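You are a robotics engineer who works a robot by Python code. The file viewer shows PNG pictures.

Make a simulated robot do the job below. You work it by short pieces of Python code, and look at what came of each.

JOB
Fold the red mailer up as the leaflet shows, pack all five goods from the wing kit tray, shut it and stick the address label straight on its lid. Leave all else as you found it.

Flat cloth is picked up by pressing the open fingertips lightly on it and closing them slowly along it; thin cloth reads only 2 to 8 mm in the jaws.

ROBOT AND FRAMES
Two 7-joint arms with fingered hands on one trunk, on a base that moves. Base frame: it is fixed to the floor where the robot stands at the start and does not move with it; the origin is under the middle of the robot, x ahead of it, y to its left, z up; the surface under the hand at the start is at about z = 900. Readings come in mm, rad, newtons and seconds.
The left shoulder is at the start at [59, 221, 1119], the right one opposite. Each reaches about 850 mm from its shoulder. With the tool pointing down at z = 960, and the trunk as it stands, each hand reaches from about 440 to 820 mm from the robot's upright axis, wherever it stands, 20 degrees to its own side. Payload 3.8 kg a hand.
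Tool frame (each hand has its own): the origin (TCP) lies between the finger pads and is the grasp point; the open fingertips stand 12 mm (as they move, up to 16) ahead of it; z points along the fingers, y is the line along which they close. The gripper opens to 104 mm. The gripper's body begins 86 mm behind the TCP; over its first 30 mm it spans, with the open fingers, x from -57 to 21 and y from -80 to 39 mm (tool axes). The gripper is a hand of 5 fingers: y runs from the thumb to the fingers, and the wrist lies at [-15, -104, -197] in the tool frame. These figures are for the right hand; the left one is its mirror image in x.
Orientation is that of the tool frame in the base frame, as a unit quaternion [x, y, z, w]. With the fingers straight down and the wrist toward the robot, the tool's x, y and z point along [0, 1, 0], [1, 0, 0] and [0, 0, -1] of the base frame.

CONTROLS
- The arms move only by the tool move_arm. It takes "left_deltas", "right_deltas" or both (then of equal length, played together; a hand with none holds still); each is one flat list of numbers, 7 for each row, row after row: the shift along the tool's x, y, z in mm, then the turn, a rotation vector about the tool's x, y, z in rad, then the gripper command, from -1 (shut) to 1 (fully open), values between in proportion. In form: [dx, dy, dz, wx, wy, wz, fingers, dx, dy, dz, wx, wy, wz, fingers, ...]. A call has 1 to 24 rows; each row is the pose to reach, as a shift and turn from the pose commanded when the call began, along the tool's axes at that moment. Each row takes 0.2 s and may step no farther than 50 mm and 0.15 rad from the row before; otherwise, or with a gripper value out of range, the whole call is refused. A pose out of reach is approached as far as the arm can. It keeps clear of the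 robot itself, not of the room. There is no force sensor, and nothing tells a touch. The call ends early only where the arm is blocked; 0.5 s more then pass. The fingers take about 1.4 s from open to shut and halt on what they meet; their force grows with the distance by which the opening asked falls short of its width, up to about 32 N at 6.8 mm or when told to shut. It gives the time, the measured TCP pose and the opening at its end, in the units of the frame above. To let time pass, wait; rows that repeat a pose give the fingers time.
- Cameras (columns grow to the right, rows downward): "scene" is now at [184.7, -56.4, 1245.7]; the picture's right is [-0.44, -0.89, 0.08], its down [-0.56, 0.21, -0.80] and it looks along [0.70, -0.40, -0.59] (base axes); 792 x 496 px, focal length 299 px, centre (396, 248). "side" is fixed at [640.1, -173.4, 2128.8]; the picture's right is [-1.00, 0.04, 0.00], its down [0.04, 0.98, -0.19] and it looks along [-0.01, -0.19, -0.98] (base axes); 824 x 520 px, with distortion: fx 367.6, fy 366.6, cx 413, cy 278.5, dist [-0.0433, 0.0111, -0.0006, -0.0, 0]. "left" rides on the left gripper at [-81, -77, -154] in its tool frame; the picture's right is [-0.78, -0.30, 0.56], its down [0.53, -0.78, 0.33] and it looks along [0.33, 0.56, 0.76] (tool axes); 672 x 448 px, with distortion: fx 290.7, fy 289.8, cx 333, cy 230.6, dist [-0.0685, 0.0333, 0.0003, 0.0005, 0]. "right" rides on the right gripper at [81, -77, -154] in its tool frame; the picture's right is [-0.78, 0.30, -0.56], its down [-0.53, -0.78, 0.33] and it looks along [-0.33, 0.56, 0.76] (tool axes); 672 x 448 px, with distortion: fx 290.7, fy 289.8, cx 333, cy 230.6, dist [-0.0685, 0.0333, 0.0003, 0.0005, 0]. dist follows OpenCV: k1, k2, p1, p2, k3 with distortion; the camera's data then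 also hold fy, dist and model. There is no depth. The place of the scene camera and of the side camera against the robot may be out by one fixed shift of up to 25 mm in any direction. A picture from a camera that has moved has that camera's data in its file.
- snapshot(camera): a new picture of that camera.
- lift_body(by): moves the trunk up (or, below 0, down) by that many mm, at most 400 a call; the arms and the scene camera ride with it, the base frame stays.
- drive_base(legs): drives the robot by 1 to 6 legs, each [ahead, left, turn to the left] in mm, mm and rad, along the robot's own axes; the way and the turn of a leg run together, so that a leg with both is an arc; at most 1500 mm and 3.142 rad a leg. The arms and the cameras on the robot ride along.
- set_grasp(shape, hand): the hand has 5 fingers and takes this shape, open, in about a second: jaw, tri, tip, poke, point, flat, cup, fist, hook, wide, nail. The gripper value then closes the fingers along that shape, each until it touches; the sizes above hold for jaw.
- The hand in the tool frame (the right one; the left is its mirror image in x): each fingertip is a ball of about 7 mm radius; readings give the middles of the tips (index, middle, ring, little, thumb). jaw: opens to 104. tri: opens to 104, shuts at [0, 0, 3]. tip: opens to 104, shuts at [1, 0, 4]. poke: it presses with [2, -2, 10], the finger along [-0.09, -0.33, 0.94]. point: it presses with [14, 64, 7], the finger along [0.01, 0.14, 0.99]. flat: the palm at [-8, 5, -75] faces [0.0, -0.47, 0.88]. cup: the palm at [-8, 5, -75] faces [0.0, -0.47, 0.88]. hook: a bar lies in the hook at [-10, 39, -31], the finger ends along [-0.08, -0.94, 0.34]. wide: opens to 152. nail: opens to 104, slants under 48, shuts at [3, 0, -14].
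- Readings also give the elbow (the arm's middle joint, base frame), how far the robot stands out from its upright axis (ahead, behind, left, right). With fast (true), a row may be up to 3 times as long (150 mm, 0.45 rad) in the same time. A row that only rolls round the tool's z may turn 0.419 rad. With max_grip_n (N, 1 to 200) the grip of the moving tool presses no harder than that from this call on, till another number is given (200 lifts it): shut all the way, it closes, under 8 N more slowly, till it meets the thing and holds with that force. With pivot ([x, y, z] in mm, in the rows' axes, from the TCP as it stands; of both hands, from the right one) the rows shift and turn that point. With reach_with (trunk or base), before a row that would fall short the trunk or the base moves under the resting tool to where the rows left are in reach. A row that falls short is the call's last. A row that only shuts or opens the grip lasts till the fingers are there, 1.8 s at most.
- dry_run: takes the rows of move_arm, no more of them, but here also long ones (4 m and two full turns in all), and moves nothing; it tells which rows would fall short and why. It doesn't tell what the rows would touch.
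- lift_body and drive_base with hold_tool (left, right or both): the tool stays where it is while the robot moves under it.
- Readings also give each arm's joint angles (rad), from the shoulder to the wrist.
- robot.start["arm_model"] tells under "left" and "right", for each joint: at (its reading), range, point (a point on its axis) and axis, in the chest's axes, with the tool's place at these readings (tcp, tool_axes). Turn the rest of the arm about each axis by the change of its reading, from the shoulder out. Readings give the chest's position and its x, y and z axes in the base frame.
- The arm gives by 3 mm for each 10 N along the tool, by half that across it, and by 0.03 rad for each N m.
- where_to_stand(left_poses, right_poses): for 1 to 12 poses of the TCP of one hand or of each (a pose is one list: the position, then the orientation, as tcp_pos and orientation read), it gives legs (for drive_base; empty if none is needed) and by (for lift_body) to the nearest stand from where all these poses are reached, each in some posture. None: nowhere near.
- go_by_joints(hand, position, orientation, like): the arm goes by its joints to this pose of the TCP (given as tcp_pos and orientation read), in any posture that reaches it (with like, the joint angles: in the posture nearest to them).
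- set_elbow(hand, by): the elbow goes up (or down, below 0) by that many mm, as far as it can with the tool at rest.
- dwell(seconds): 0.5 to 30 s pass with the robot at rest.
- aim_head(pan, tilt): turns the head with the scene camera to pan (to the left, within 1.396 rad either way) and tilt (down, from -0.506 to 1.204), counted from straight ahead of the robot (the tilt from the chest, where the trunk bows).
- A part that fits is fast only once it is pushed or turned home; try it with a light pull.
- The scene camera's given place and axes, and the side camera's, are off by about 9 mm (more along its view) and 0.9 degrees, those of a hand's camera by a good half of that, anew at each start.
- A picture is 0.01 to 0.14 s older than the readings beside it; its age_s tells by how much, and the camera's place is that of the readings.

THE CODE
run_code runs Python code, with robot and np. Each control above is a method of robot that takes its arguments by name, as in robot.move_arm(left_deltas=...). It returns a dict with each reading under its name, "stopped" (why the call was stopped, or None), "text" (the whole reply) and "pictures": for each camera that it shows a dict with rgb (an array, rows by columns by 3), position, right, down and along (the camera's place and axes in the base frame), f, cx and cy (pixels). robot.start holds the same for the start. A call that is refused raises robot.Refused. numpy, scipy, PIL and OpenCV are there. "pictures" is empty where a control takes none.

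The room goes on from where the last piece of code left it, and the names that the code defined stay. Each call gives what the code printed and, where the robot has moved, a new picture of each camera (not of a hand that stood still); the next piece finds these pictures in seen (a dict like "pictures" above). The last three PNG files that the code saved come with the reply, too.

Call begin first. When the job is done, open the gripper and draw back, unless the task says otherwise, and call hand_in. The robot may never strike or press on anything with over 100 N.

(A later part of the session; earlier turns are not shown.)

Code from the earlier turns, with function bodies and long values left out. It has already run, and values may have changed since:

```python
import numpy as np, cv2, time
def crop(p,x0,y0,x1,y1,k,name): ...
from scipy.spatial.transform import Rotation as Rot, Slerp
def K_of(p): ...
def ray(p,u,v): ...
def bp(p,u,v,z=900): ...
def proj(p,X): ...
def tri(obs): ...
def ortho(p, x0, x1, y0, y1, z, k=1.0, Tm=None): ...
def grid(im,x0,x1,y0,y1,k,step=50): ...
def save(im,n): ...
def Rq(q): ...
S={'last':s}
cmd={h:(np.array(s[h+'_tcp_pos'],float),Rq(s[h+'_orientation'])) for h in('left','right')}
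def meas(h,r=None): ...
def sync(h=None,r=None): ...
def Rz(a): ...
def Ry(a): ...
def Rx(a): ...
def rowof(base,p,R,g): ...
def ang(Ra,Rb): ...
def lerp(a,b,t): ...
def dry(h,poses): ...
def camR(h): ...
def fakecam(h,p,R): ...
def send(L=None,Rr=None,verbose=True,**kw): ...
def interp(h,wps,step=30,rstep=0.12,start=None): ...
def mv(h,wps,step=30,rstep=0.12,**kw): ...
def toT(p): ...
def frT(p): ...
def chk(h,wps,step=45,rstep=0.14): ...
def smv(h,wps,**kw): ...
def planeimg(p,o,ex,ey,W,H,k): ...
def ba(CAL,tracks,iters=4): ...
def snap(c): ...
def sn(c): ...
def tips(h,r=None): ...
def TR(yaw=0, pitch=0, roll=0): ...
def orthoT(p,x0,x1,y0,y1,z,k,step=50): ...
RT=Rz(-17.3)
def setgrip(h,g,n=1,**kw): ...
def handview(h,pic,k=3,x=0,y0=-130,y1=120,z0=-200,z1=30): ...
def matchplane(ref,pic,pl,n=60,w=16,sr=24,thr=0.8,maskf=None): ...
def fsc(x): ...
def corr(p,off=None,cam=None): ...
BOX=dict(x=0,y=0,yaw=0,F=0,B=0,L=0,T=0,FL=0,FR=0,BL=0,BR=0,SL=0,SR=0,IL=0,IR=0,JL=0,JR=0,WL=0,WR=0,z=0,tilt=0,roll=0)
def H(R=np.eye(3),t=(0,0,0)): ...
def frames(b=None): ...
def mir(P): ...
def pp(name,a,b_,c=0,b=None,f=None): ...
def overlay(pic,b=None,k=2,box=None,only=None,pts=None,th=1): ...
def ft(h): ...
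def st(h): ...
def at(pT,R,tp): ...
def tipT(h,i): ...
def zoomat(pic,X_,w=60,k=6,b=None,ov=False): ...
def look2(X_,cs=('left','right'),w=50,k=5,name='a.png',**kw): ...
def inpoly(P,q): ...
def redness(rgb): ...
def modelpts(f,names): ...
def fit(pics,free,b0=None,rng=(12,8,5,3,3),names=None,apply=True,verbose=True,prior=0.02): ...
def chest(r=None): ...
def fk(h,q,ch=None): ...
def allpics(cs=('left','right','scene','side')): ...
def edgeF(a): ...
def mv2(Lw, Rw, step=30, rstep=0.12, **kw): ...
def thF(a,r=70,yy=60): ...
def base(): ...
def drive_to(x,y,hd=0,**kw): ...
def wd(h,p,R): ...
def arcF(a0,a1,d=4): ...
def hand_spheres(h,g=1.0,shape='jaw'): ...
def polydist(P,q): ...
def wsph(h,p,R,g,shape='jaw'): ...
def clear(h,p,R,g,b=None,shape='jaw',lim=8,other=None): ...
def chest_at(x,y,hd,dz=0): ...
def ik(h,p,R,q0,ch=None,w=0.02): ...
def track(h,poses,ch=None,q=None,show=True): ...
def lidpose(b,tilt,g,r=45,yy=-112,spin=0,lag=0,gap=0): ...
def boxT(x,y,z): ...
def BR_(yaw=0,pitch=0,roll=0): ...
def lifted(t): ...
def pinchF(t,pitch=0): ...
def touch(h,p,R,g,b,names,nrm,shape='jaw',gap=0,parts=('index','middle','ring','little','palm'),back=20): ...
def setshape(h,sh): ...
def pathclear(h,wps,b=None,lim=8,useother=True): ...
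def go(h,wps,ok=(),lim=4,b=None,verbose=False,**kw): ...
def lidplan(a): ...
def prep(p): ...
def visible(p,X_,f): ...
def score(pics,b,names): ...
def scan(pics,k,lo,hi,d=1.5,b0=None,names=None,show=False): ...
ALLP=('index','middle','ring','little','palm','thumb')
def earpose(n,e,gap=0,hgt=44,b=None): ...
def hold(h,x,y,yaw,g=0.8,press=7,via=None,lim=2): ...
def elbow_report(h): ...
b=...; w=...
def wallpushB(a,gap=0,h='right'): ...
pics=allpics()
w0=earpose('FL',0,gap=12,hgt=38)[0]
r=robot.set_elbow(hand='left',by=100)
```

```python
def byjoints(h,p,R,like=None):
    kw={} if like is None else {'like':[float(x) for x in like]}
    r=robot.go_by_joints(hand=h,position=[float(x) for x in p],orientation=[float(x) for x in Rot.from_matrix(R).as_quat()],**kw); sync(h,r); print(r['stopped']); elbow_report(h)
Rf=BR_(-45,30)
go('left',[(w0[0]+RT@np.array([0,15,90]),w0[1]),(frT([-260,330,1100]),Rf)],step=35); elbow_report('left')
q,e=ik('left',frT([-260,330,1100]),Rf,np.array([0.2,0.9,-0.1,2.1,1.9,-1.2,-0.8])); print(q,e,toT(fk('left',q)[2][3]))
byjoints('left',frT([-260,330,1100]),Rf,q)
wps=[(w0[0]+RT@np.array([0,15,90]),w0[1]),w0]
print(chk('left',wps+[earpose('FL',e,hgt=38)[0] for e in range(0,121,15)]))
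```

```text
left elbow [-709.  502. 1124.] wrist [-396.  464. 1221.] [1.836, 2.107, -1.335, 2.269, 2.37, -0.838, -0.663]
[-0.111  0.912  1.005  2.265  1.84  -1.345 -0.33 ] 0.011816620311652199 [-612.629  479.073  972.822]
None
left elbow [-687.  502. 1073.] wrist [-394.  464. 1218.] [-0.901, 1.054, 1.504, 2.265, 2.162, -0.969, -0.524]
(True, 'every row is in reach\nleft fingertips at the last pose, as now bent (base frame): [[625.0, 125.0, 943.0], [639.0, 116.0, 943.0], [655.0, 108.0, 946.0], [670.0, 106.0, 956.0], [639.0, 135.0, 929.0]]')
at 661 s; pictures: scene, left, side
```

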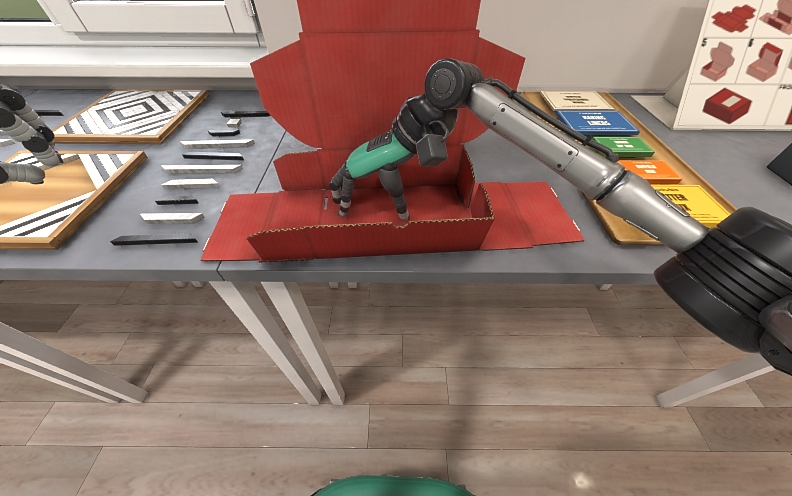

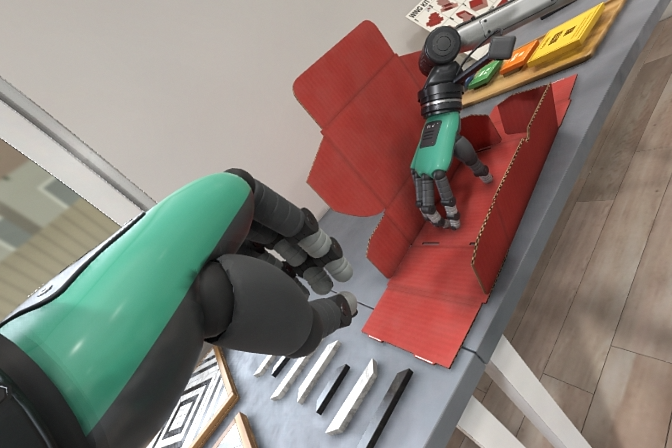

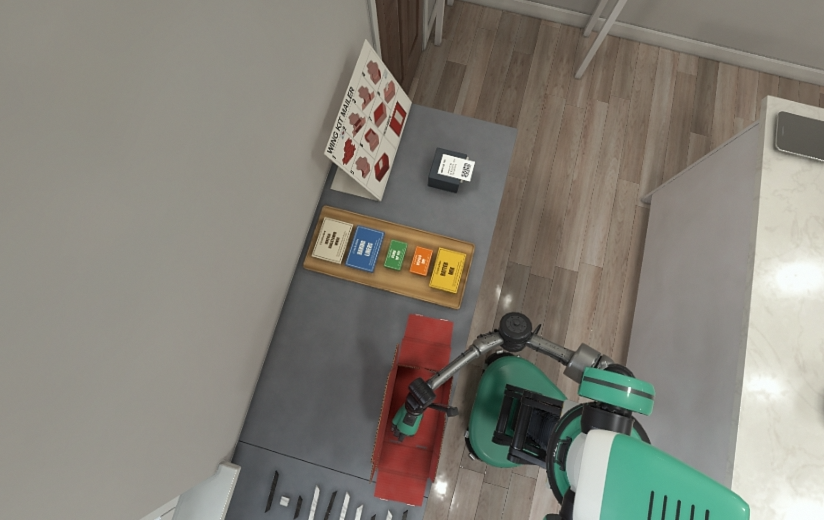

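```python
BOX['F']=81
fit(allpics(),['x','y','yaw','F'],rng=(5,3))
w0=earpose('FL',0,gap=12,hgt=38)[0]
go('left',[(w0[0]+RT@np.array([0,15,90]),w0[1]),w0],step=30); elbow_report('left')
BOX['F']=85
smv('left',[earpose('FL',e,hgt=38)[0] for e in range(0,71,7)],step=8,rstep=0.06); elbow_report('left')
pics=allpics(); scan(pics,'F',80,96,1.5); scan(pics,'FL',40,90,2); fit(pics,['x','y','yaw','F','FL'],rng=(5,3))
BOX['F']=87
w,b=earpose('FL',120,hgt=38); c=clear('left',*w,b,other=(*meas('right'),0.8,'jaw')); print(c,clear('right',*meas('right'),0.8,b,lim=20))
if c.get('hand',(9,))[-1]>3:
    smv('left',[earpose('FL',e,hgt=38)[0] for e in list(range(76,118,6))+[120]],step=8,rstep=0.06); elbow_report('left')
    pics=allpics(); scan(pics,'FL',95,130,2); fit(pics,['x','y','yaw','F','FL'],rng=(5,3))
    S['last']=robot.dwell(seconds=30)
    mv('left',[earpose('FL',e,hgt=38)[0] for e in range(112,69,-7)],step=8,rstep=0.06,verbose=False)
    pics=allpics(); scan(pics,'F',76,94,1.5); scan(pics,'FL',70,110,2); fit(pics,['x','y','yaw','F','FL'],rng=(5,3))
```

```text
{'x': -115.1, 'y': 15.3, 'yaw': 4.3, 'F': 81.3} n 2208 med 0.5
left elbow [-670.  488. 1010.] wrist [-368.  357.  999.] [-0.644, 1.005, 0.48, 2.377, 2.286, -0.579, -1.304]
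left at [-185.1  169.3  938.1] err [-2.1 -0.8 -0.4] rot [-0.2  0.3  0.1] w 5.7
left elbow [-529.  479.  984.] wrist [-215.  382. 1007.] [0.344, 1.045, -0.23, 1.838, 2.379, -1.009, -1.328]
{'x': -115.4, 'y': 15.2, 'yaw': 4.3, 'F': 91.2, 'FL': 70.0} n 1970 med 0.5
{'FL': ('index1', 0.0), 'hand': ('little1', 'middle0', 3.9)} {'0': ('index2', 1.0), 'B': ('little1', 17.1), 'FL': ('index0', 10.2), 'L': ('palm', 18.4), 'table': ('index2', 3.8)}
left at [-157.7  133.4  936. ] err [-2.5  0.7 -1.4] rot [ 0.2 -0.1  0. ] w 5.7
left elbow [-400.  390.  975.] wrist [ -78.  330. 1008.] [0.935, 0.654, -0.572, 1.25, 2.276, -1.653, -1.424]
{'x': -116.1, 'y': 15.2, 'yaw': 4.3, 'F': 87.7, 'FL': 117.4} n 1765 med 0.52
{'x': -115.2, 'y': 15.1, 'yaw': 4.3, 'F': 81.3, 'FL': 90.9} n 1997 med 0.55
at 705 s; pictures: scene, left, side
```

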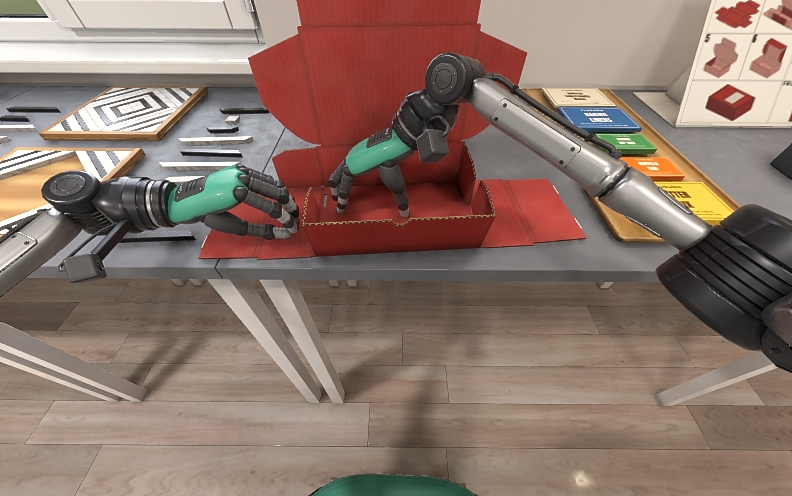

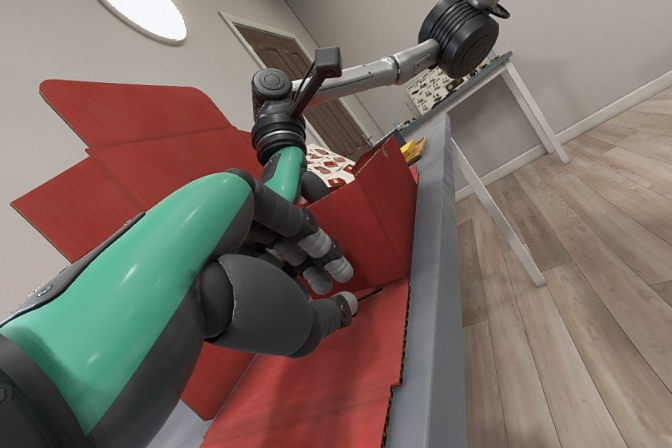

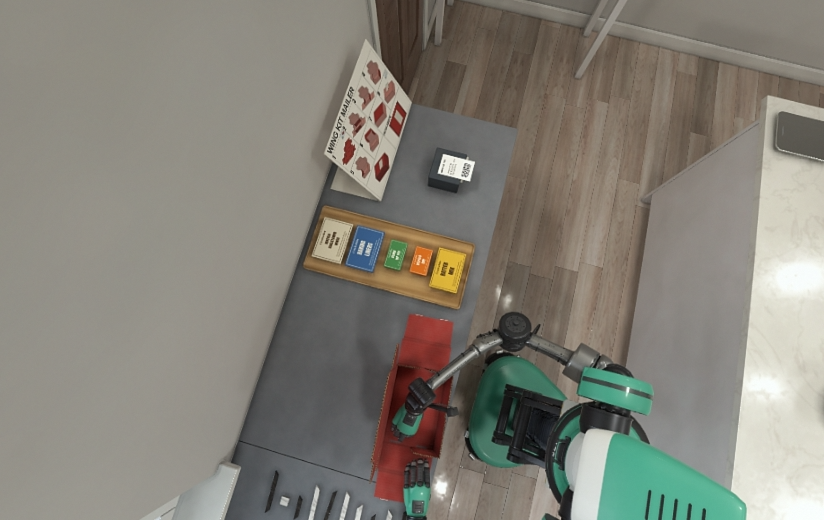

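```python
p,R=cmd['left']
go('left',[(p+RT@np.array([30,50,25]),BR_(-88,44))],step=20,lim=1,ok=('FL',))
mv('right',[(boxT(0,20,945),None)],step=15,verbose=False)
drive_to(-585,15,-6,hold_tool='both')
hold('right',-36,22,80,press=10)
w0=earpose('BL',0,gap=10,hgt=38)[0]
wps=[(w0[0]+RT@np.array([-60,62,25]),w0[1]),(w0[0]+RT@np.array([0,50,12]),w0[1]),w0]
print([round(wd('left',*w[:2])) for w in wps])
r=robot.set_elbow(hand='left',by=80); S['last']=r; elbow_report('left')
go('left',wps,step=25,verbose=True); elbow_report('left')
for e in(90,120):
    w,b=earpose('BL',e,hgt=38); print(clear('left',*w,b,other=(*meas('right'),0.8,'jaw')),clear('right',*meas('right'),0.8,b,lim=12))
```

```text
base [-582.1   13.2   -6. ] None
right at [-153.2   36.7  912.9] err [-0.4  2.4  7.9] rot [ 1.1 -0.9 -0. ] w 93.9
[525, 574, 557]
left elbow [-475.  514. 1086.] wrist [-161.  432. 1033.] [-0.513, 1.401, 0.478, 1.892, 2.848, -1.103, -1.66]
left at [-20.4 212.9 935.4] err [-2.2  2.5 -0.1] rot [-0.1 -0.2 -0.2] w 5.9
left elbow [-328.  420.  997.] wrist [   1.  425. 1004.] [0.89, 0.855, -0.497, 1.121, 2.367, -1.557, -1.497]
{'BL': ('index1', 0.0)} {'0': ('thumb3', 1.1), 'table': ('thumb3', 3.9)}
{'BL': ('index1', 0.0), 'hand': ('index1', 'ring0', 17.4)} {'0': ('thumb3', 1.1), 'BL': ('ring0', 5.8), 'table': ('thumb3', 3.9)}
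at 716 s; pictures: scene, right, left, side
```

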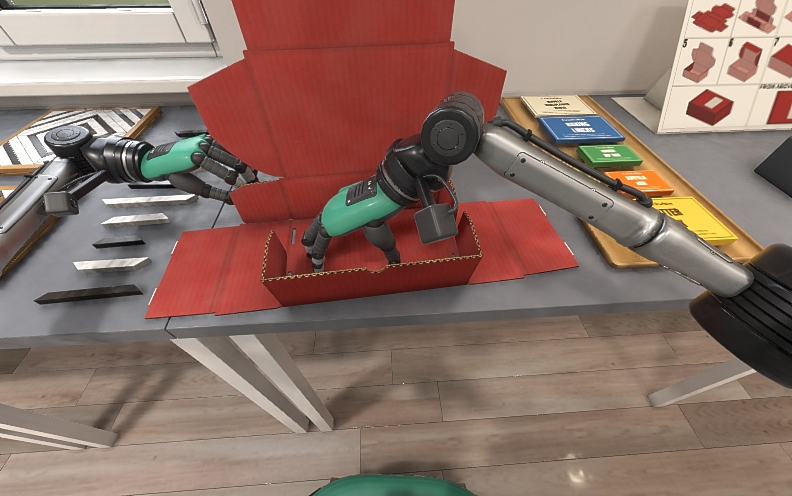

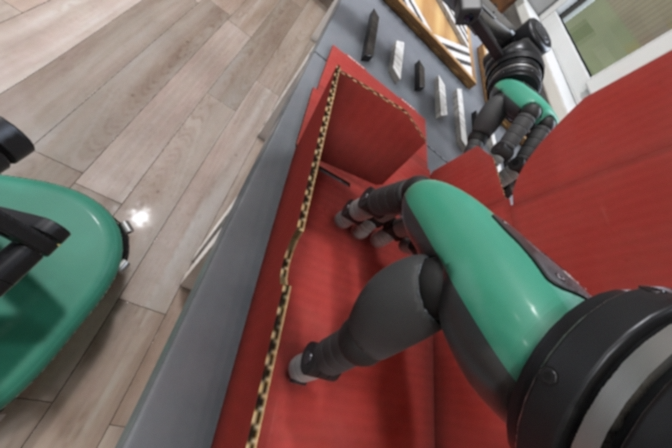

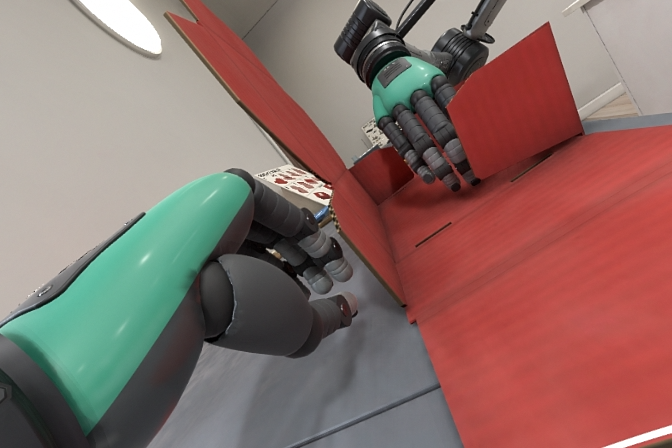

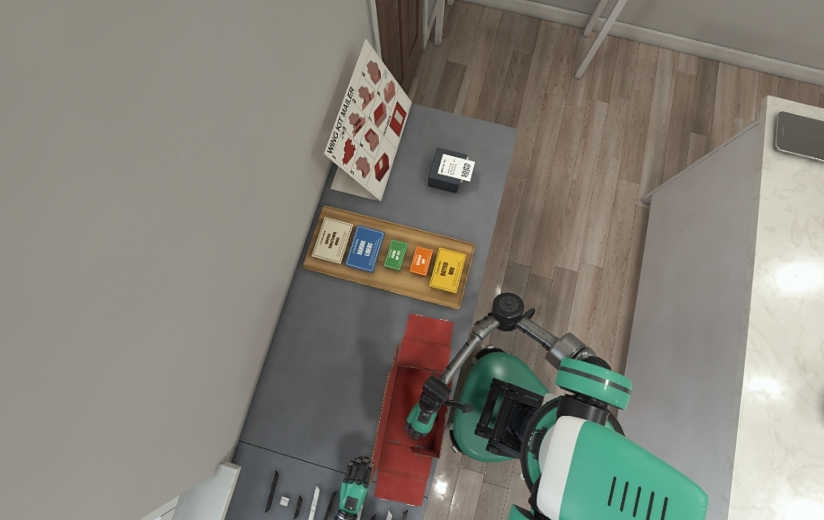

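```python
smv('left',[earpose('BL',e,hgt=38)[0] for e in range(0,61,6)],step=8,rstep=0.06); elbow_report('left')
pics=allpics(); scan(pics,'BL',35,80,2); fit(pics,['x','y','yaw','F','B','BL'],rng=(8,5,3))
BOX['B']=89
smv('left',[earpose('BL',e,hgt=38)[0] for e in list(range(66,118,6))+[120]],step=8,rstep=0.06); elbow_report('left')
pics=allpics(); scan(pics,'BL',95,130,2); fit(pics,['x','y','yaw','F','B','BL'],rng=(5,3))
S['last']=robot.dwell(seconds=30)
mv('left',[earpose('BL',e,hgt=38)[0] for e in range(112,69,-7)],step=8,rstep=0.06,verbose=False)
pics=allpics(); scan(pics,'B',74,94,1); scan(pics,'BL',70,110,2); fit(pics,['x','y','yaw','F','FL','B','BL','BR','FR'],rng=(5,3))
save(overlay(pics[2],k=2.2,box=(120,60,620,340)),'a.png')
```

```text
left at [-88.9 193.6 936.8] err [-2.8  1.6  0. ] rot [ 0.3 -0.3 -0.1] w 6.4
left elbow [-425.  482. 1007.] wrist [-105.  406. 1008.] [0.342, 1.129, -0.215, 1.7, 2.512, -1.129, -1.454]
{'x': -114.9, 'y': 15.3, 'yaw': 4.3, 'F': 81.6, 'B': 91.0, 'BL': 54.9} n 1924 med 0.5
left at [-102.2  132.7  937.4] err [-2.5 -0.3  0.5] rot [ 0.2 -0.  -0. ] w 4.8
left elbow [-482.  494. 1015.] wrist [-203.  320. 1008.] [-0.155, 1.169, 0.072, 2.19, 2.222, -0.403, -1.141]
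{'x': -115.4, 'y': 15.3, 'yaw': 4.2, 'F': 81.8, 'B': 88.4, 'BL': 121.0} n 1927 med 0.64
{'x': -115.2, 'y': 15.8, 'yaw': 4.3, 'F': 81.8, 'FL': 91.6, 'B': 80.7, 'BL': 91.8, 'BR': 87.3, 'FR': 87.4} n 1796 med 0.51
at 754 s; pictures: scene, left, side, a.png
```

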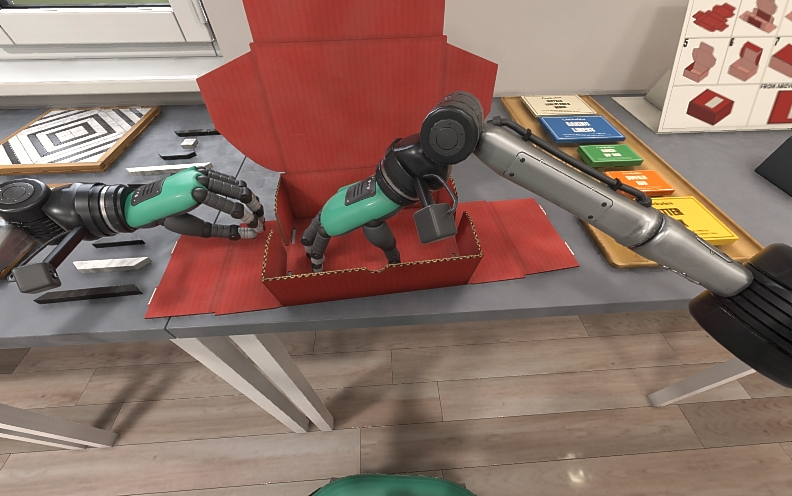

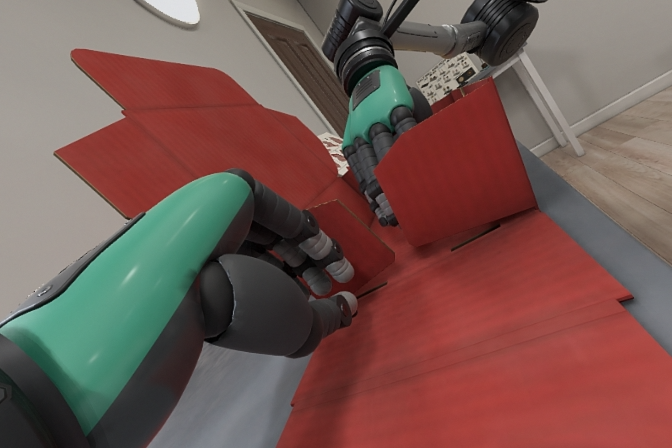

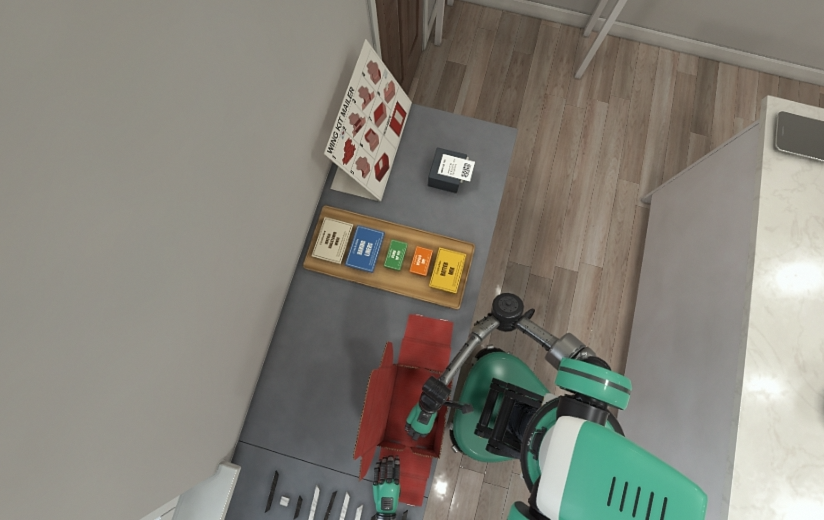

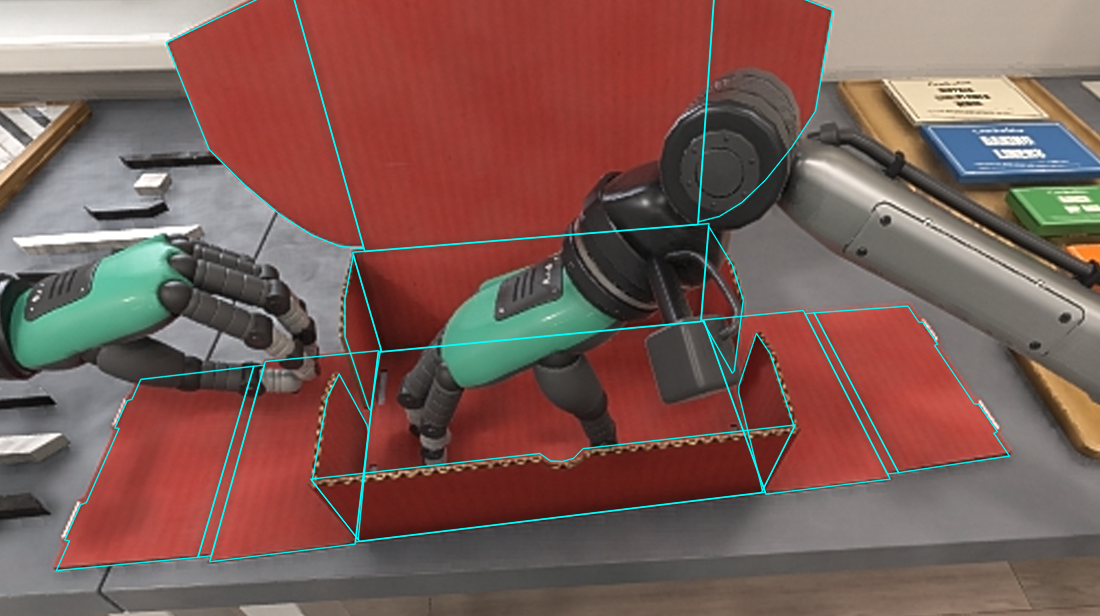

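```python
_hs=hand_spheres
def hand_spheres(h,g=1.0,shape='jaw'):
    if shape!='flat': return _hs(h,g,shape)
    s_,nm=_hs('right',1.0,'jaw'); keep=np.array([k in('palm','flange','wrist','stalk','cam') for k in nm]); out=list(s_[keep]); nm=list(nm[keep])
    for name,a,b,r0,r1 in(('index',(12,32,-78),(11.8,96,-25),10,7),('middle',(-8,36,-80),(-10,106,-18.6),10,7),('ring',(-28,32,-81),(-33,96.5,-25),10,7),('little',(-47,22,-85),(-55,74,-37),9,7),('thumbA',(10,-22,-98),(30,14,-72),16,13),('thumbB',(30,14,-72),(41.5,56,-47),11,8)):
        for t in np.linspace(0,1,11): out.append(np.r_[np.array(a)*(1-t)+np.array(b)*t,r0*(1-t)+r1*t]); nm.append(name+('2' if t>0.75 else '0'))
    out=np.array(out)
    if h=='left': out[:,0]*=-1
    return out,np.array(nm)
p,R=cmd['left']
go('left',[(p+RT@np.array([0,45,15]),R),(frT([-130,260,1040]),BR_(-70,35))],step=25,lim=1,ok=('BL',))
mv('right',[(boxT(-30,15,924),None)],step=8,verbose=False)
drive_to(-690,15,0,hold_tool='both')
RH=BR_(88,-1)
go('right',[(boxT(-35,10,921),RH)],step=8,lim=1)
print(clear('right',boxT(-65,10,921),RH,0.8,lim=15))
mv('right',[(boxT(-66,10,921),RH),(boxT(-66-25,10,921),RH)],step=5)
pics=allpics(); scan(pics,'x',-150,-120,2); fit(pics,['x','y','yaw','F','B'],rng=(8,5,3))
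```

```text
base [-630.9   10.4   -3.2] None
{'0': ('index2', 6.3), 'F': ('index2', 5.9), 'table': ('index2', 9.1)}
right at [-208.6   18.3  920. ] err [-1.9 -0.6 -1. ] rot [-0.1 -0.2 -0.1] w 91.2
{'x': -133.2, 'y': 16.4, 'yaw': 5.2, 'F': 79.3, 'B': 81.3} n 1909 med 0.5
at 762 s; pictures: scene, right, left, side
```

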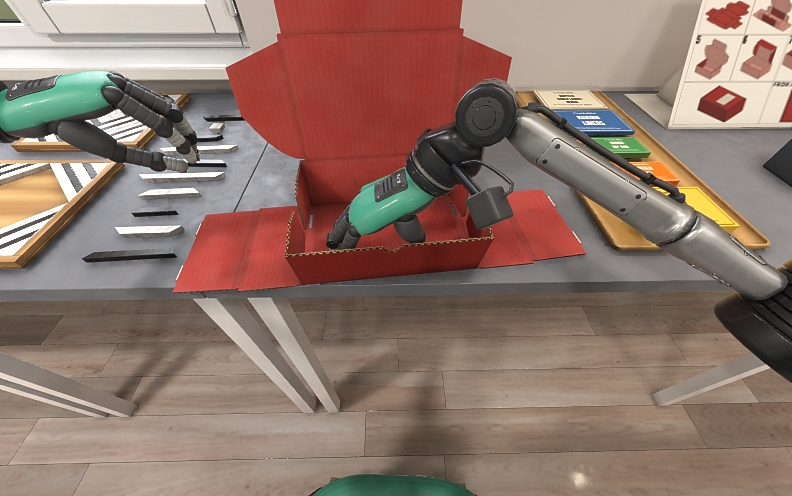

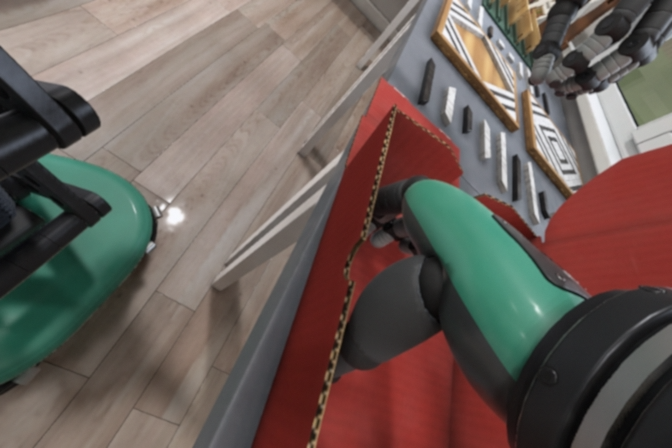

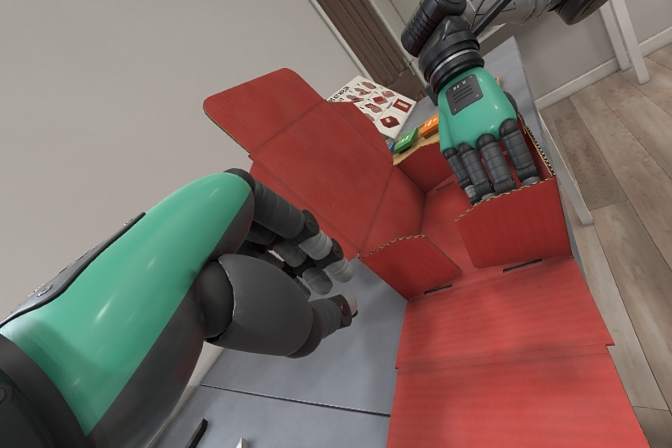

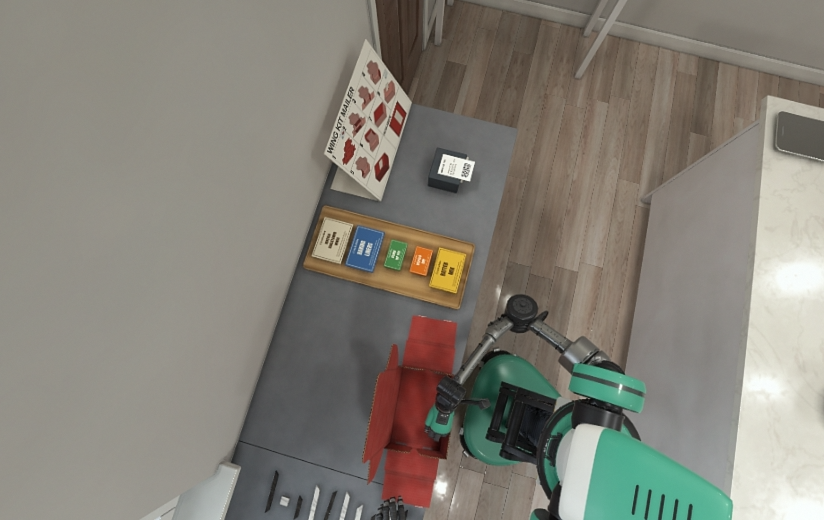

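```python
mv('right',[(cmd['right'][0]+RT@np.array([-30,-3,0]),RH)],step=5)
pics=allpics(); scan(pics,'x',-175,-150,2); fit(pics,['x','y','yaw','F','B'],rng=(8,5,3))
mv('right',[(boxT(-20,20,925),RH)],step=8,verbose=False)
go('left',[(frT([-230,300,1040]),BR_(-45,30))],step=30)
drive_to(-700,15,0,hold_tool='both')
hold('right',-8,42,84,press=9)
setshape('left','flat')
def flatpose(s_,a,gap=0,b=None):
    h='left' if s_=='L' else 'right'; sg=1 if s_=='R' else -1
    b={**(b or {}),'S'+s_:a}; f=frames(b)
    yaw=np.interp(a,[6,50],[35,88]); pitch=np.interp(a,[0,30,90],[31,27,22])
    r=np.interp(a,[0,10,45,90],[98,98,92,62]); xb=np.interp(a,[5,25,50],[-71,-45,-12])
    R=BR_(yaw*sg,pitch); p=pp('S'+s_,r,xb*sg,-8.5,f=f)-R@np.array([-10*sg,106,-18.6])
    return (touch(h,p,R,1,b,['S'+s_,'J'+s_,'I'+s_],f['S'+s_][:3,2],shape='flat',parts=ALLP,gap=gap,back=30),R,1.0),b
def tipsof(h,w):
    sg=1 if h=='right' else -1
    return toT(w[0]+np.array([[11.8*sg,96,-25],[-10*sg,106,-18.6],[-33*sg,96.5,-25],[-55*sg,74,-37]])@w[1].T)
P_=[]
for a in(0,5,10,20,30,45,60,75,90):
    w,b=flatpose('L',a); P_.append(w[:2]); print(a,clear('left',*w,b,'flat',lim=6,other=(*meas('right'),0.8,'jaw')),tipsof('left',w)[1:3].round().tolist())
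track('left',P_)
```

```text
right at [-236.1   16.7  919.7] err [ 0.5  0.8 -1.3] rot [-0.1 -0.  -0.1] w 90.8
{'x': -162.6, 'y': 13.9, 'yaw': 5.4, 'F': 79.2, 'B': 81.9} n 1893 med 0.5
base [-700.    14.9   -0.2] None
right at [-175.    56.   914.3] err [-0.5  1.   8.3] rot [ 0.9 -0.7  0.1] w 90.2
0 {'IL': ('ring2', 0.1)} [[-254.0, 230.0, 889.0], [-253.0, 255.0, 890.0]]
5 {'SL': ('index2', 5.8), 'JL': ('middle2', 4.7), 'IL': ('middle2', 0.0)} [[-254.0, 230.0, 900.0], [-253.0, 256.0, 900.0]]
10 {'SL': ('index2', 3.6), 'JL': ('index2', 3.6), 'IL': ('middle2', 0.0)} [[-248.0, 231.0, 908.0], [-244.0, 256.0, 909.0]]
20 {'SL': ('index2', 5.2), 'JL': ('index2', 0.6), 'IL': ('index2', 0.0)} [[-234.0, 228.0, 924.0], [-226.0, 252.0, 925.0]]
30 {'JL': ('middle2', 1.8), 'IL': ('index2', -0.0)} [[-221.0, 221.0, 941.0], [-207.0, 243.0, 942.0]]
45 {'SL': ('middle2', 4.6), 'JL': ('middle2', 0.4), 'IL': ('middle2', 0.0)} [[-199.0, 208.0, 960.0], [-180.0, 224.0, 962.0]]
60 {'SL': ('middle2', 0.0), 'JL': ('middle2', 0.0), 'IL': ('middle2', 2.8)} [[-191.0, 186.0, 968.0], [-169.0, 200.0, 970.0]]
75 {'SL': ('middle2', 0.0), 'JL': ('middle2', 4.6)} [[-189.0, 164.0, 969.0], [-167.0, 179.0, 971.0]]
90 {'FL': ('middle2', 5.0), 'SL': ('middle2', 0.0), 'hand': ('middle2', 'middle0', 21.4)} [[-187.0, 146.0, 963.0], [-166.0, 160.0, 966.0]]
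[-0.84  0.71  0.44  2.4   1.45 -0.36 -0.76] 0.0 elbow [-806.  435.  992.] wrist [-488.  369.  934.]
[-0.85  0.71  0.48  2.43  1.41 -0.4  -0.69] 0.0 elbow [-807.  435.  994.] wrist [-488.  369.  948.]
[-0.79  0.75  0.53  2.38  1.58 -0.51 -0.81] 0.0 elbow [-791.  445.  990.] wrist [-469.  388.  959.]
[-0.59  0.87  0.54  2.22  1.84 -0.76 -0.99] 0.0 elbow [-743.  467.  983.] wrist [-417.  427.  981.]
[-0.33  1.03  0.41  2.02  2.02 -0.96 -1.11] 0.0 elbow [-683.  491.  993.] wrist [-357.  453. 1004.]
[ 0.35  0.98 -0.03  1.66  2.02 -1.38 -1.22] 0.0 elbow [-581.  476.  975.] wrist [-257.  469. 1030.]
[ 0.57  0.92 -0.18  1.57  1.98 -1.49 -1.22] 0.0 elbow [-542.  463.  975.] wrist [-220.  450. 1043.]
[ 0.6   0.91 -0.22  1.61  1.95 -1.45 -1.17] 0.0 elbow [-537.  460.  975.] wrist [-218.  427. 1050.]
[ 0.62  0.9  -0.27  1.64  1.92 -1.42 -1.14] 0.0 elbow [-532.  458.  975.] wrist [-216.  407. 1050.]
at 773 s; pictures: scene, right, left, side
```

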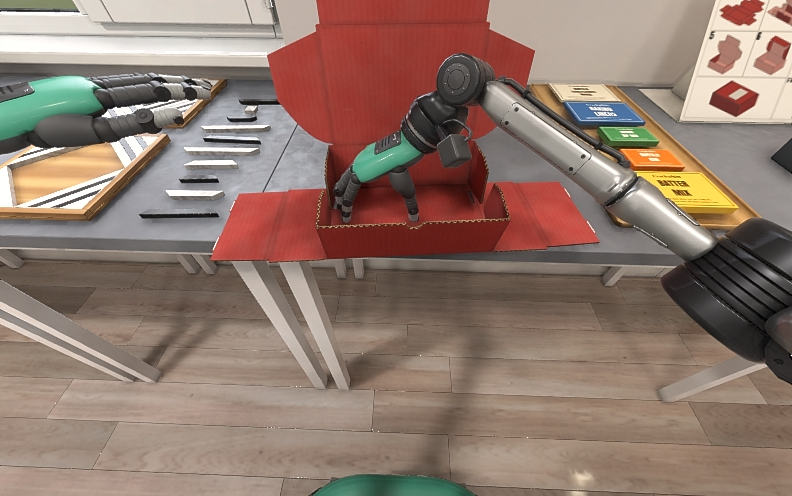

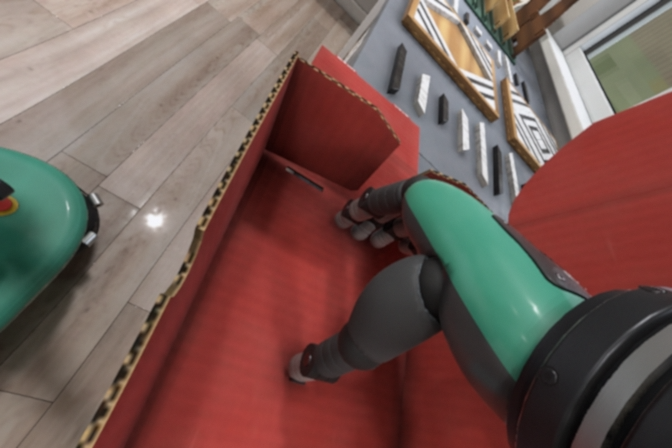

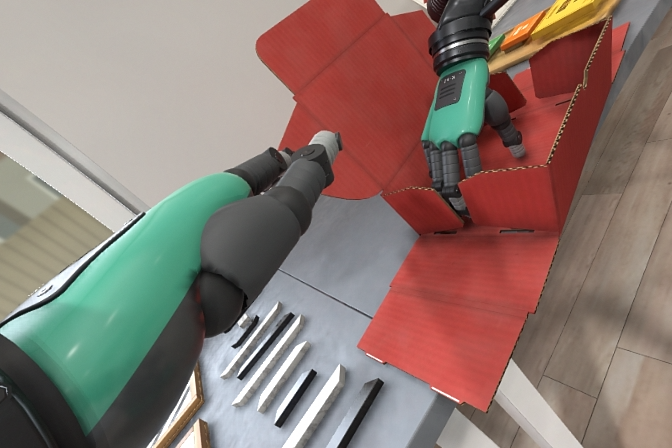

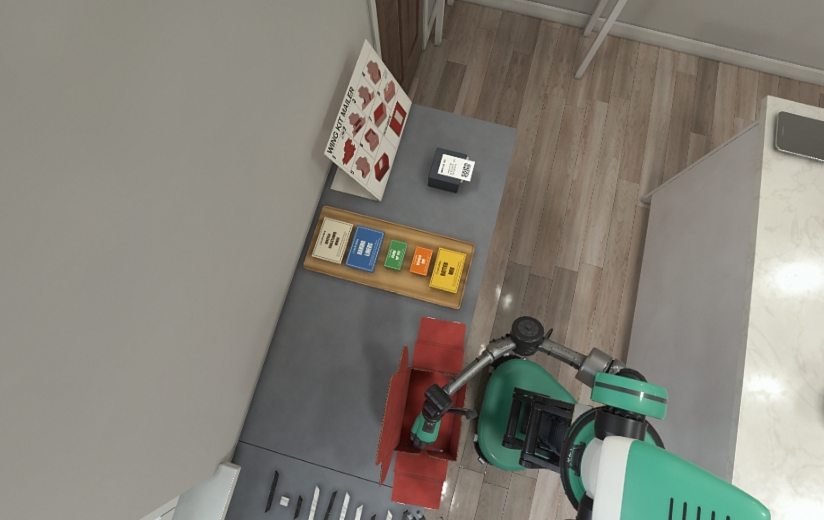

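```python
def flatpose(s_,a,gap=0,b=None):
    h='left' if s_=='L' else 'right'; sg=1 if s_=='R' else -1
    b={**(b or {}),'S'+s_:a}; f=frames(b)
    yaw=np.interp(a,[6,50],[40,88]); pitch=np.interp(a,[0,30,90],[31,27,22])
    r=np.interp(a,[0,10,45,90],[96,96,90,62]); xb=np.interp(a,[8,25,50],[-62,-42,-12])
    R=BR_(yaw*sg,pitch); p=pp('S'+s_,r,xb*sg,-8.5,f=f)-R@np.array([-10*sg,106,-18.6])
    return (touch(h,p,R,1,b,['S'+s_,'J'+s_,'I'+s_],f['S'+s_][:3,2],shape='flat',parts=ALLP,gap=gap,back=30),R,1.0),b
w0=flatpose('L',0,gap=6)[0]; print(tipsof('left',w0).round())
wps=[(w0[0]+RT@np.array([-30,70,90]),w0[1]),(w0[0]+RT@np.array([-42,25,30]),w0[1]),(w0[0]+RT@np.array([-42,0,0]),w0[1]),w0]
print([round(wd('left',*w[:2])) for w in wps],pathclear('left',wps))
go('left',wps,step=20,verbose=True); elbow_report('left')
smv('left',[flatpose('L',a)[0] for a in range(0,46,3)],step=8,rstep=0.06); elbow_report('left'); print(st('right'))
pics=allpics(); scan(pics,'SL',25,55,2); fit(pics,['x','y','yaw','F','B','SL','JL'],rng=(8,5,3))
save(overlay(pics[2],k=2.2,box=(120,40,620,320)),'a.png')
```

```text
[[-267.  217.  880.]
 [-245.  229.  880.]
 [-241.  254.  881.]
 [-250.  287.  879.]]
[290, 283, 289, 310] {'IL': ('ring0', 6.0)}
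left at [-319.8  268.5  810.1] err [-2.2  1.9  0.5] rot [ 0.2  0.1 -0.3] w 96.3
left elbow [-796.  375.  923.] wrist [-467.  389.  926.] [-0.586, 0.456, 0.44, 2.293, 1.496, -0.749, -0.972]
left at [-230.7  288.1  897.6] err [-2.8 -1.4  1.5] rot [ 0.3 -0.  -0.2] w 0.0
left elbow [-578.  470.  967.] wrist [-255.  468. 1031.] [0.356, 0.942, -0.002, 1.662, 1.986, -1.424, -1.213]
cmd [-174.5   55.   906. ] err [0.9 0.1 9.4] tips [[6.3, 54.0, 4.2], [-10.9, 53.7, 4.0], [0.1, -55.3, 3.2]]
{'x': -163.3, 'y': 13.3, 'yaw': 5.3, 'F': 81.5, 'B': 82.0, 'SL': 46.8, 'JL': 1.8} n 1981 med 0.51
at 784 s; pictures: scene, left, side, a.png
```

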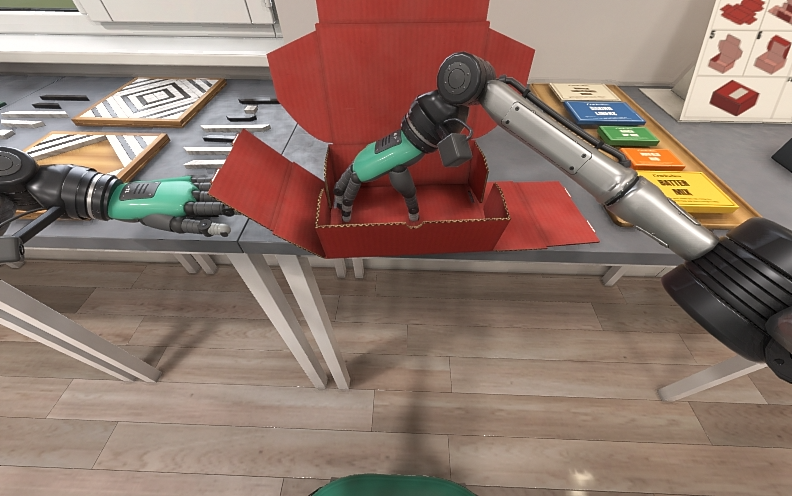

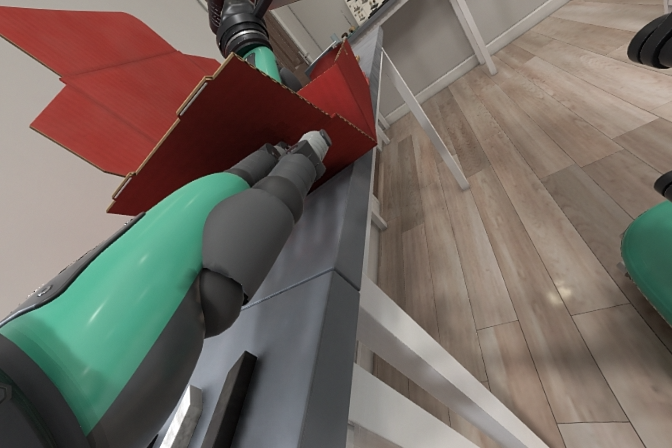

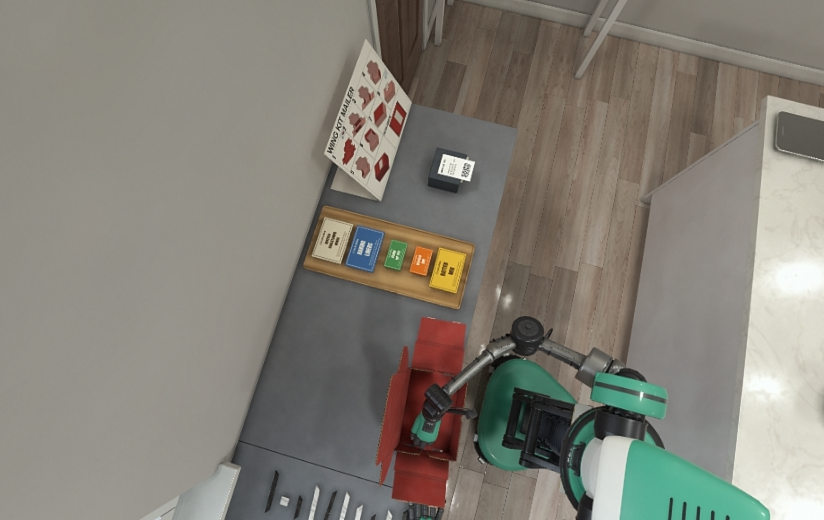

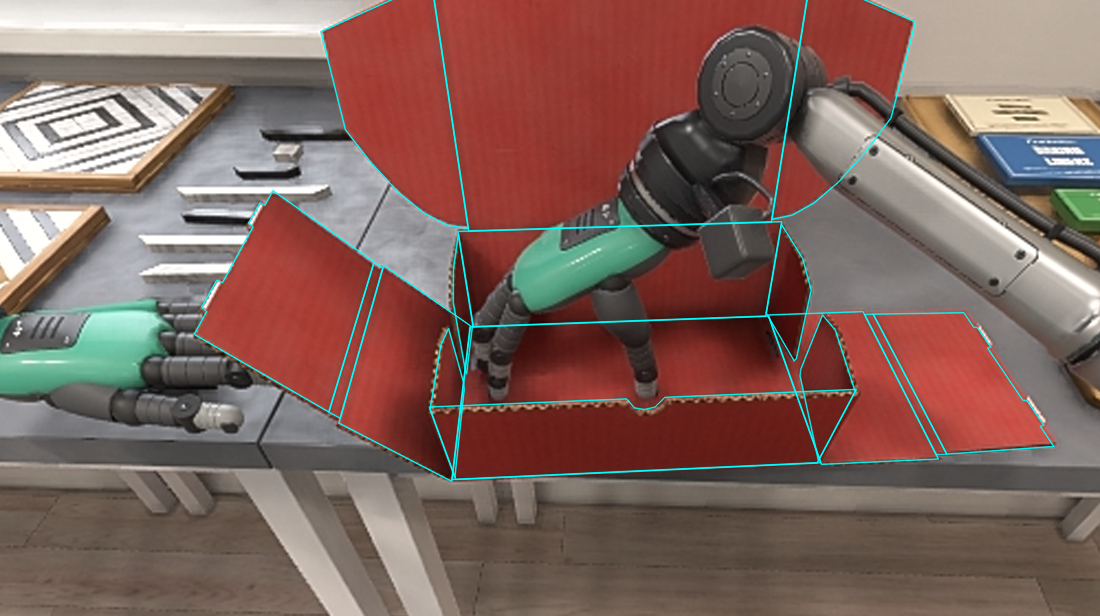

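```python
BOX['JL']=0
smv('left',[flatpose('L',a)[0] for a in list(range(48,91,4))+[92]],step=8,rstep=0.06); elbow_report('left'); print(st('right'))
pics=allpics(); scan(pics,'SL',80,100,1); fit(pics,['x','y','yaw','F','B','SL','JL'],rng=(5,3))
save(overlay(pics[2],k=2.2,box=(120,40,620,320)),'a.png')
S['last']=robot.dwell(seconds=30)
BOX['JL']=0
mv('left',[flatpose('L',a)[0] for a in range(88,52,-4)],step=8,rstep=0.06,verbose=False)
pics=allpics(); scan(pics,'SL',50,85,1); fit(pics,['x','y','yaw','F','B','SL','JL'],rng=(5,3));
```

```text
left at [-211.7  232.5  914.4] err [-2.7 -0.3  7.8] rot [-2.2 -0.9 -0.2] w 0.0
left elbow [-535.  451.  965.] wrist [-220.  409. 1052.] [0.586, 0.859, -0.199, 1.649, 1.911, -1.447, -1.14]
cmd [-174.5   55.   906. ] err [0.4 0.1 9.1] tips [[6.3, 54.0, 4.2], [-10.9, 53.7, 4.0], [0.1, -55.3, 3.2]]
{'x': -163.0, 'y': 13.0, 'yaw': 5.6, 'F': 81.3, 'B': 81.9, 'SL': 93.5, 'JL': -2.5} n 2116 med 0.56
{'x': -163.1, 'y': 12.9, 'yaw': 5.4, 'F': 81.3, 'B': 81.9, 'SL': 53.7, 'JL': 0.3} n 1940 med 0.51
at 820 s; pictures: scene, left, side, a.png
```

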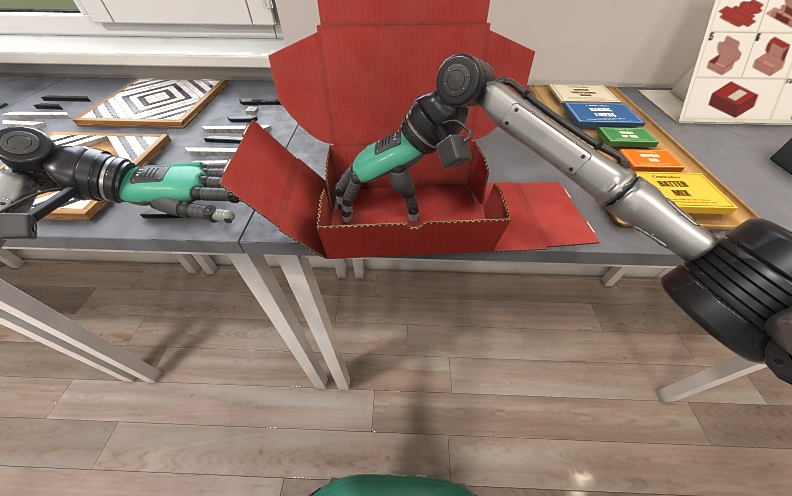

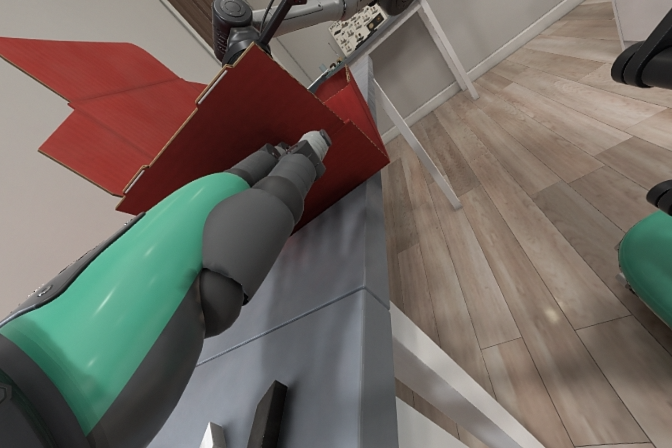

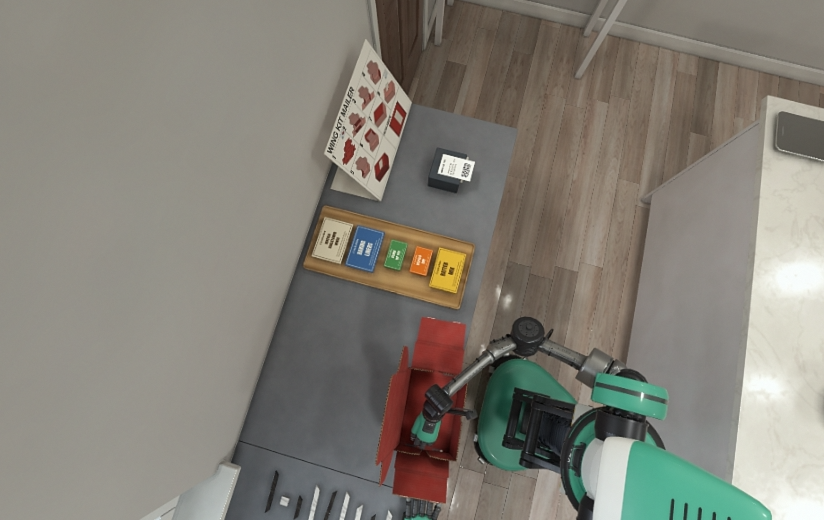

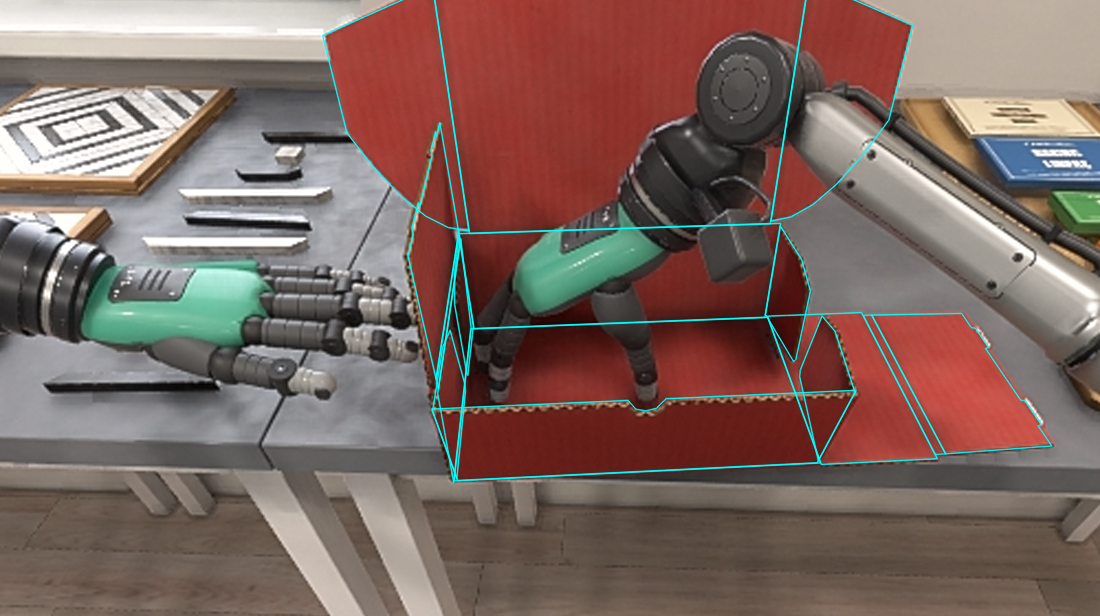

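```python
hold('right',0,-45,84,press=9)
def overpose(s_,sa,phi,gap=0,share=0.5,r=55):
    h='left' if s_=='L' else 'right'; sg=1 if s_=='R' else -1
    b={'S'+s_:sa,'J'+s_:phi*share,'I'+s_:phi*(1-share)}; f=frames(b)
    pitch=np.interp(phi,[0,60,130],[22,18,-8])
    R=BR_(88*sg,pitch); p=pp('I'+s_,r,-8*sg,-8.5,f=f)-R@np.array([-10*sg,106,-18.6])
    return (touch(h,p,R,1,b,['S'+s_,'J'+s_,'I'+s_],f['I'+s_][:3,2],shape='flat',parts=ALLP,gap=gap,back=30),R,1.0),b
for sa,phi in((50,0),(90,0),(90,30),(90,60),(90,90),(90,125)):
    w,b=overpose('L',sa,phi); print(sa,phi,clear('left',*w,b,'flat',lim=6,other=(*meas('right'),0.8,'jaw')),round(wd('left',*w[:2])),clear('right',*meas('right'),0.8,b,lim=15))
p,R=cmd['left']
mv('left',[(p+RT@np.array([0,22,-5]),R)],step=10,verbose=False)
pics=allpics(); scan(pics,'SL',35,70,1); fit(pics,['SL','JL'],rng=(5,3)); BOX['JL']=0
w0=overpose('L',BOX['SL'],0,gap=10)[0]
go('left',[(w0[0]+RT@np.array([0,25,-20]),w0[1]),w0],step=20,lim=2)
smv('left',[overpose('L',a,0)[0] for a in range(55,91,5)]+[overpose('L',90,a)[0] for a in range(5,61,5)],step=8,rstep=0.06); print(st('right'))
pics=allpics(); BOX.update(SL=90,JL=30,IL=30); scan(pics,'JL',0,70,3,b0={'IL':30}); fit(pics,['x','y','yaw','F','B','SL','JL','IL'],rng=(8,5,3))
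save(overlay(pics[2],k=4,box=(250,100,450,280)),'a.png')
```

```text
right at [-158.6  -29.6  913.7] err [0.3 2.2 7.7] rot [ 1.2 -0.7 -0. ] w 89.8
50 0 {'IL': ('middle2', 0.0)} 497 {'0': ('index2', 0.0), 'table': ('index2', 2.8)}
90 0 {'IL': ('middle2', 0.0)} 463 {'0': ('index2', 0.0), 'table': ('index2', 2.8)}
90 30 {'IL': ('middle2', 0.0)} 454 {'0': ('index2', 0.0), 'table': ('index2', 2.8)}
90 60 {'IL': ('middle2', -0.0)} 449 {'0': ('index2', 0.0), 'table': ('index2', 2.8)}
90 90 {'IL': ('middle2', -0.0)} 446 {'0': ('index2', 0.0), 'table': ('index2', 2.8)}
90 125 {'JL': ('thumbB2', 1.1), 'IL': ('little2', -0.0)} 448 {'0': ('index2', 0.0), 'table': ('index2', 2.8)}
{'SL': 59.4, 'JL': -0.4} n 2069 med 0.5
left at [-201.   183.4  976.6] err [-0.4  0.2  2.4] rot [-0.3 -0.2  0.2] w 0.0
cmd [-158.9  -31.9  906. ] err [2.6 0.8 7.3] tips [[6.3, 54.0, 4.2], [-9.9, 54.2, 2.7], [0.1, -55.3, 3.2]]
{'x': -162.2, 'y': 11.0, 'yaw': 5.6, 'F': 80.7, 'B': 81.8, 'SL': 89.1, 'JL': 59.4, 'IL': -6.3} n 2096 med 0.5
at 834 s; pictures: scene, right, left, side, a.png
```

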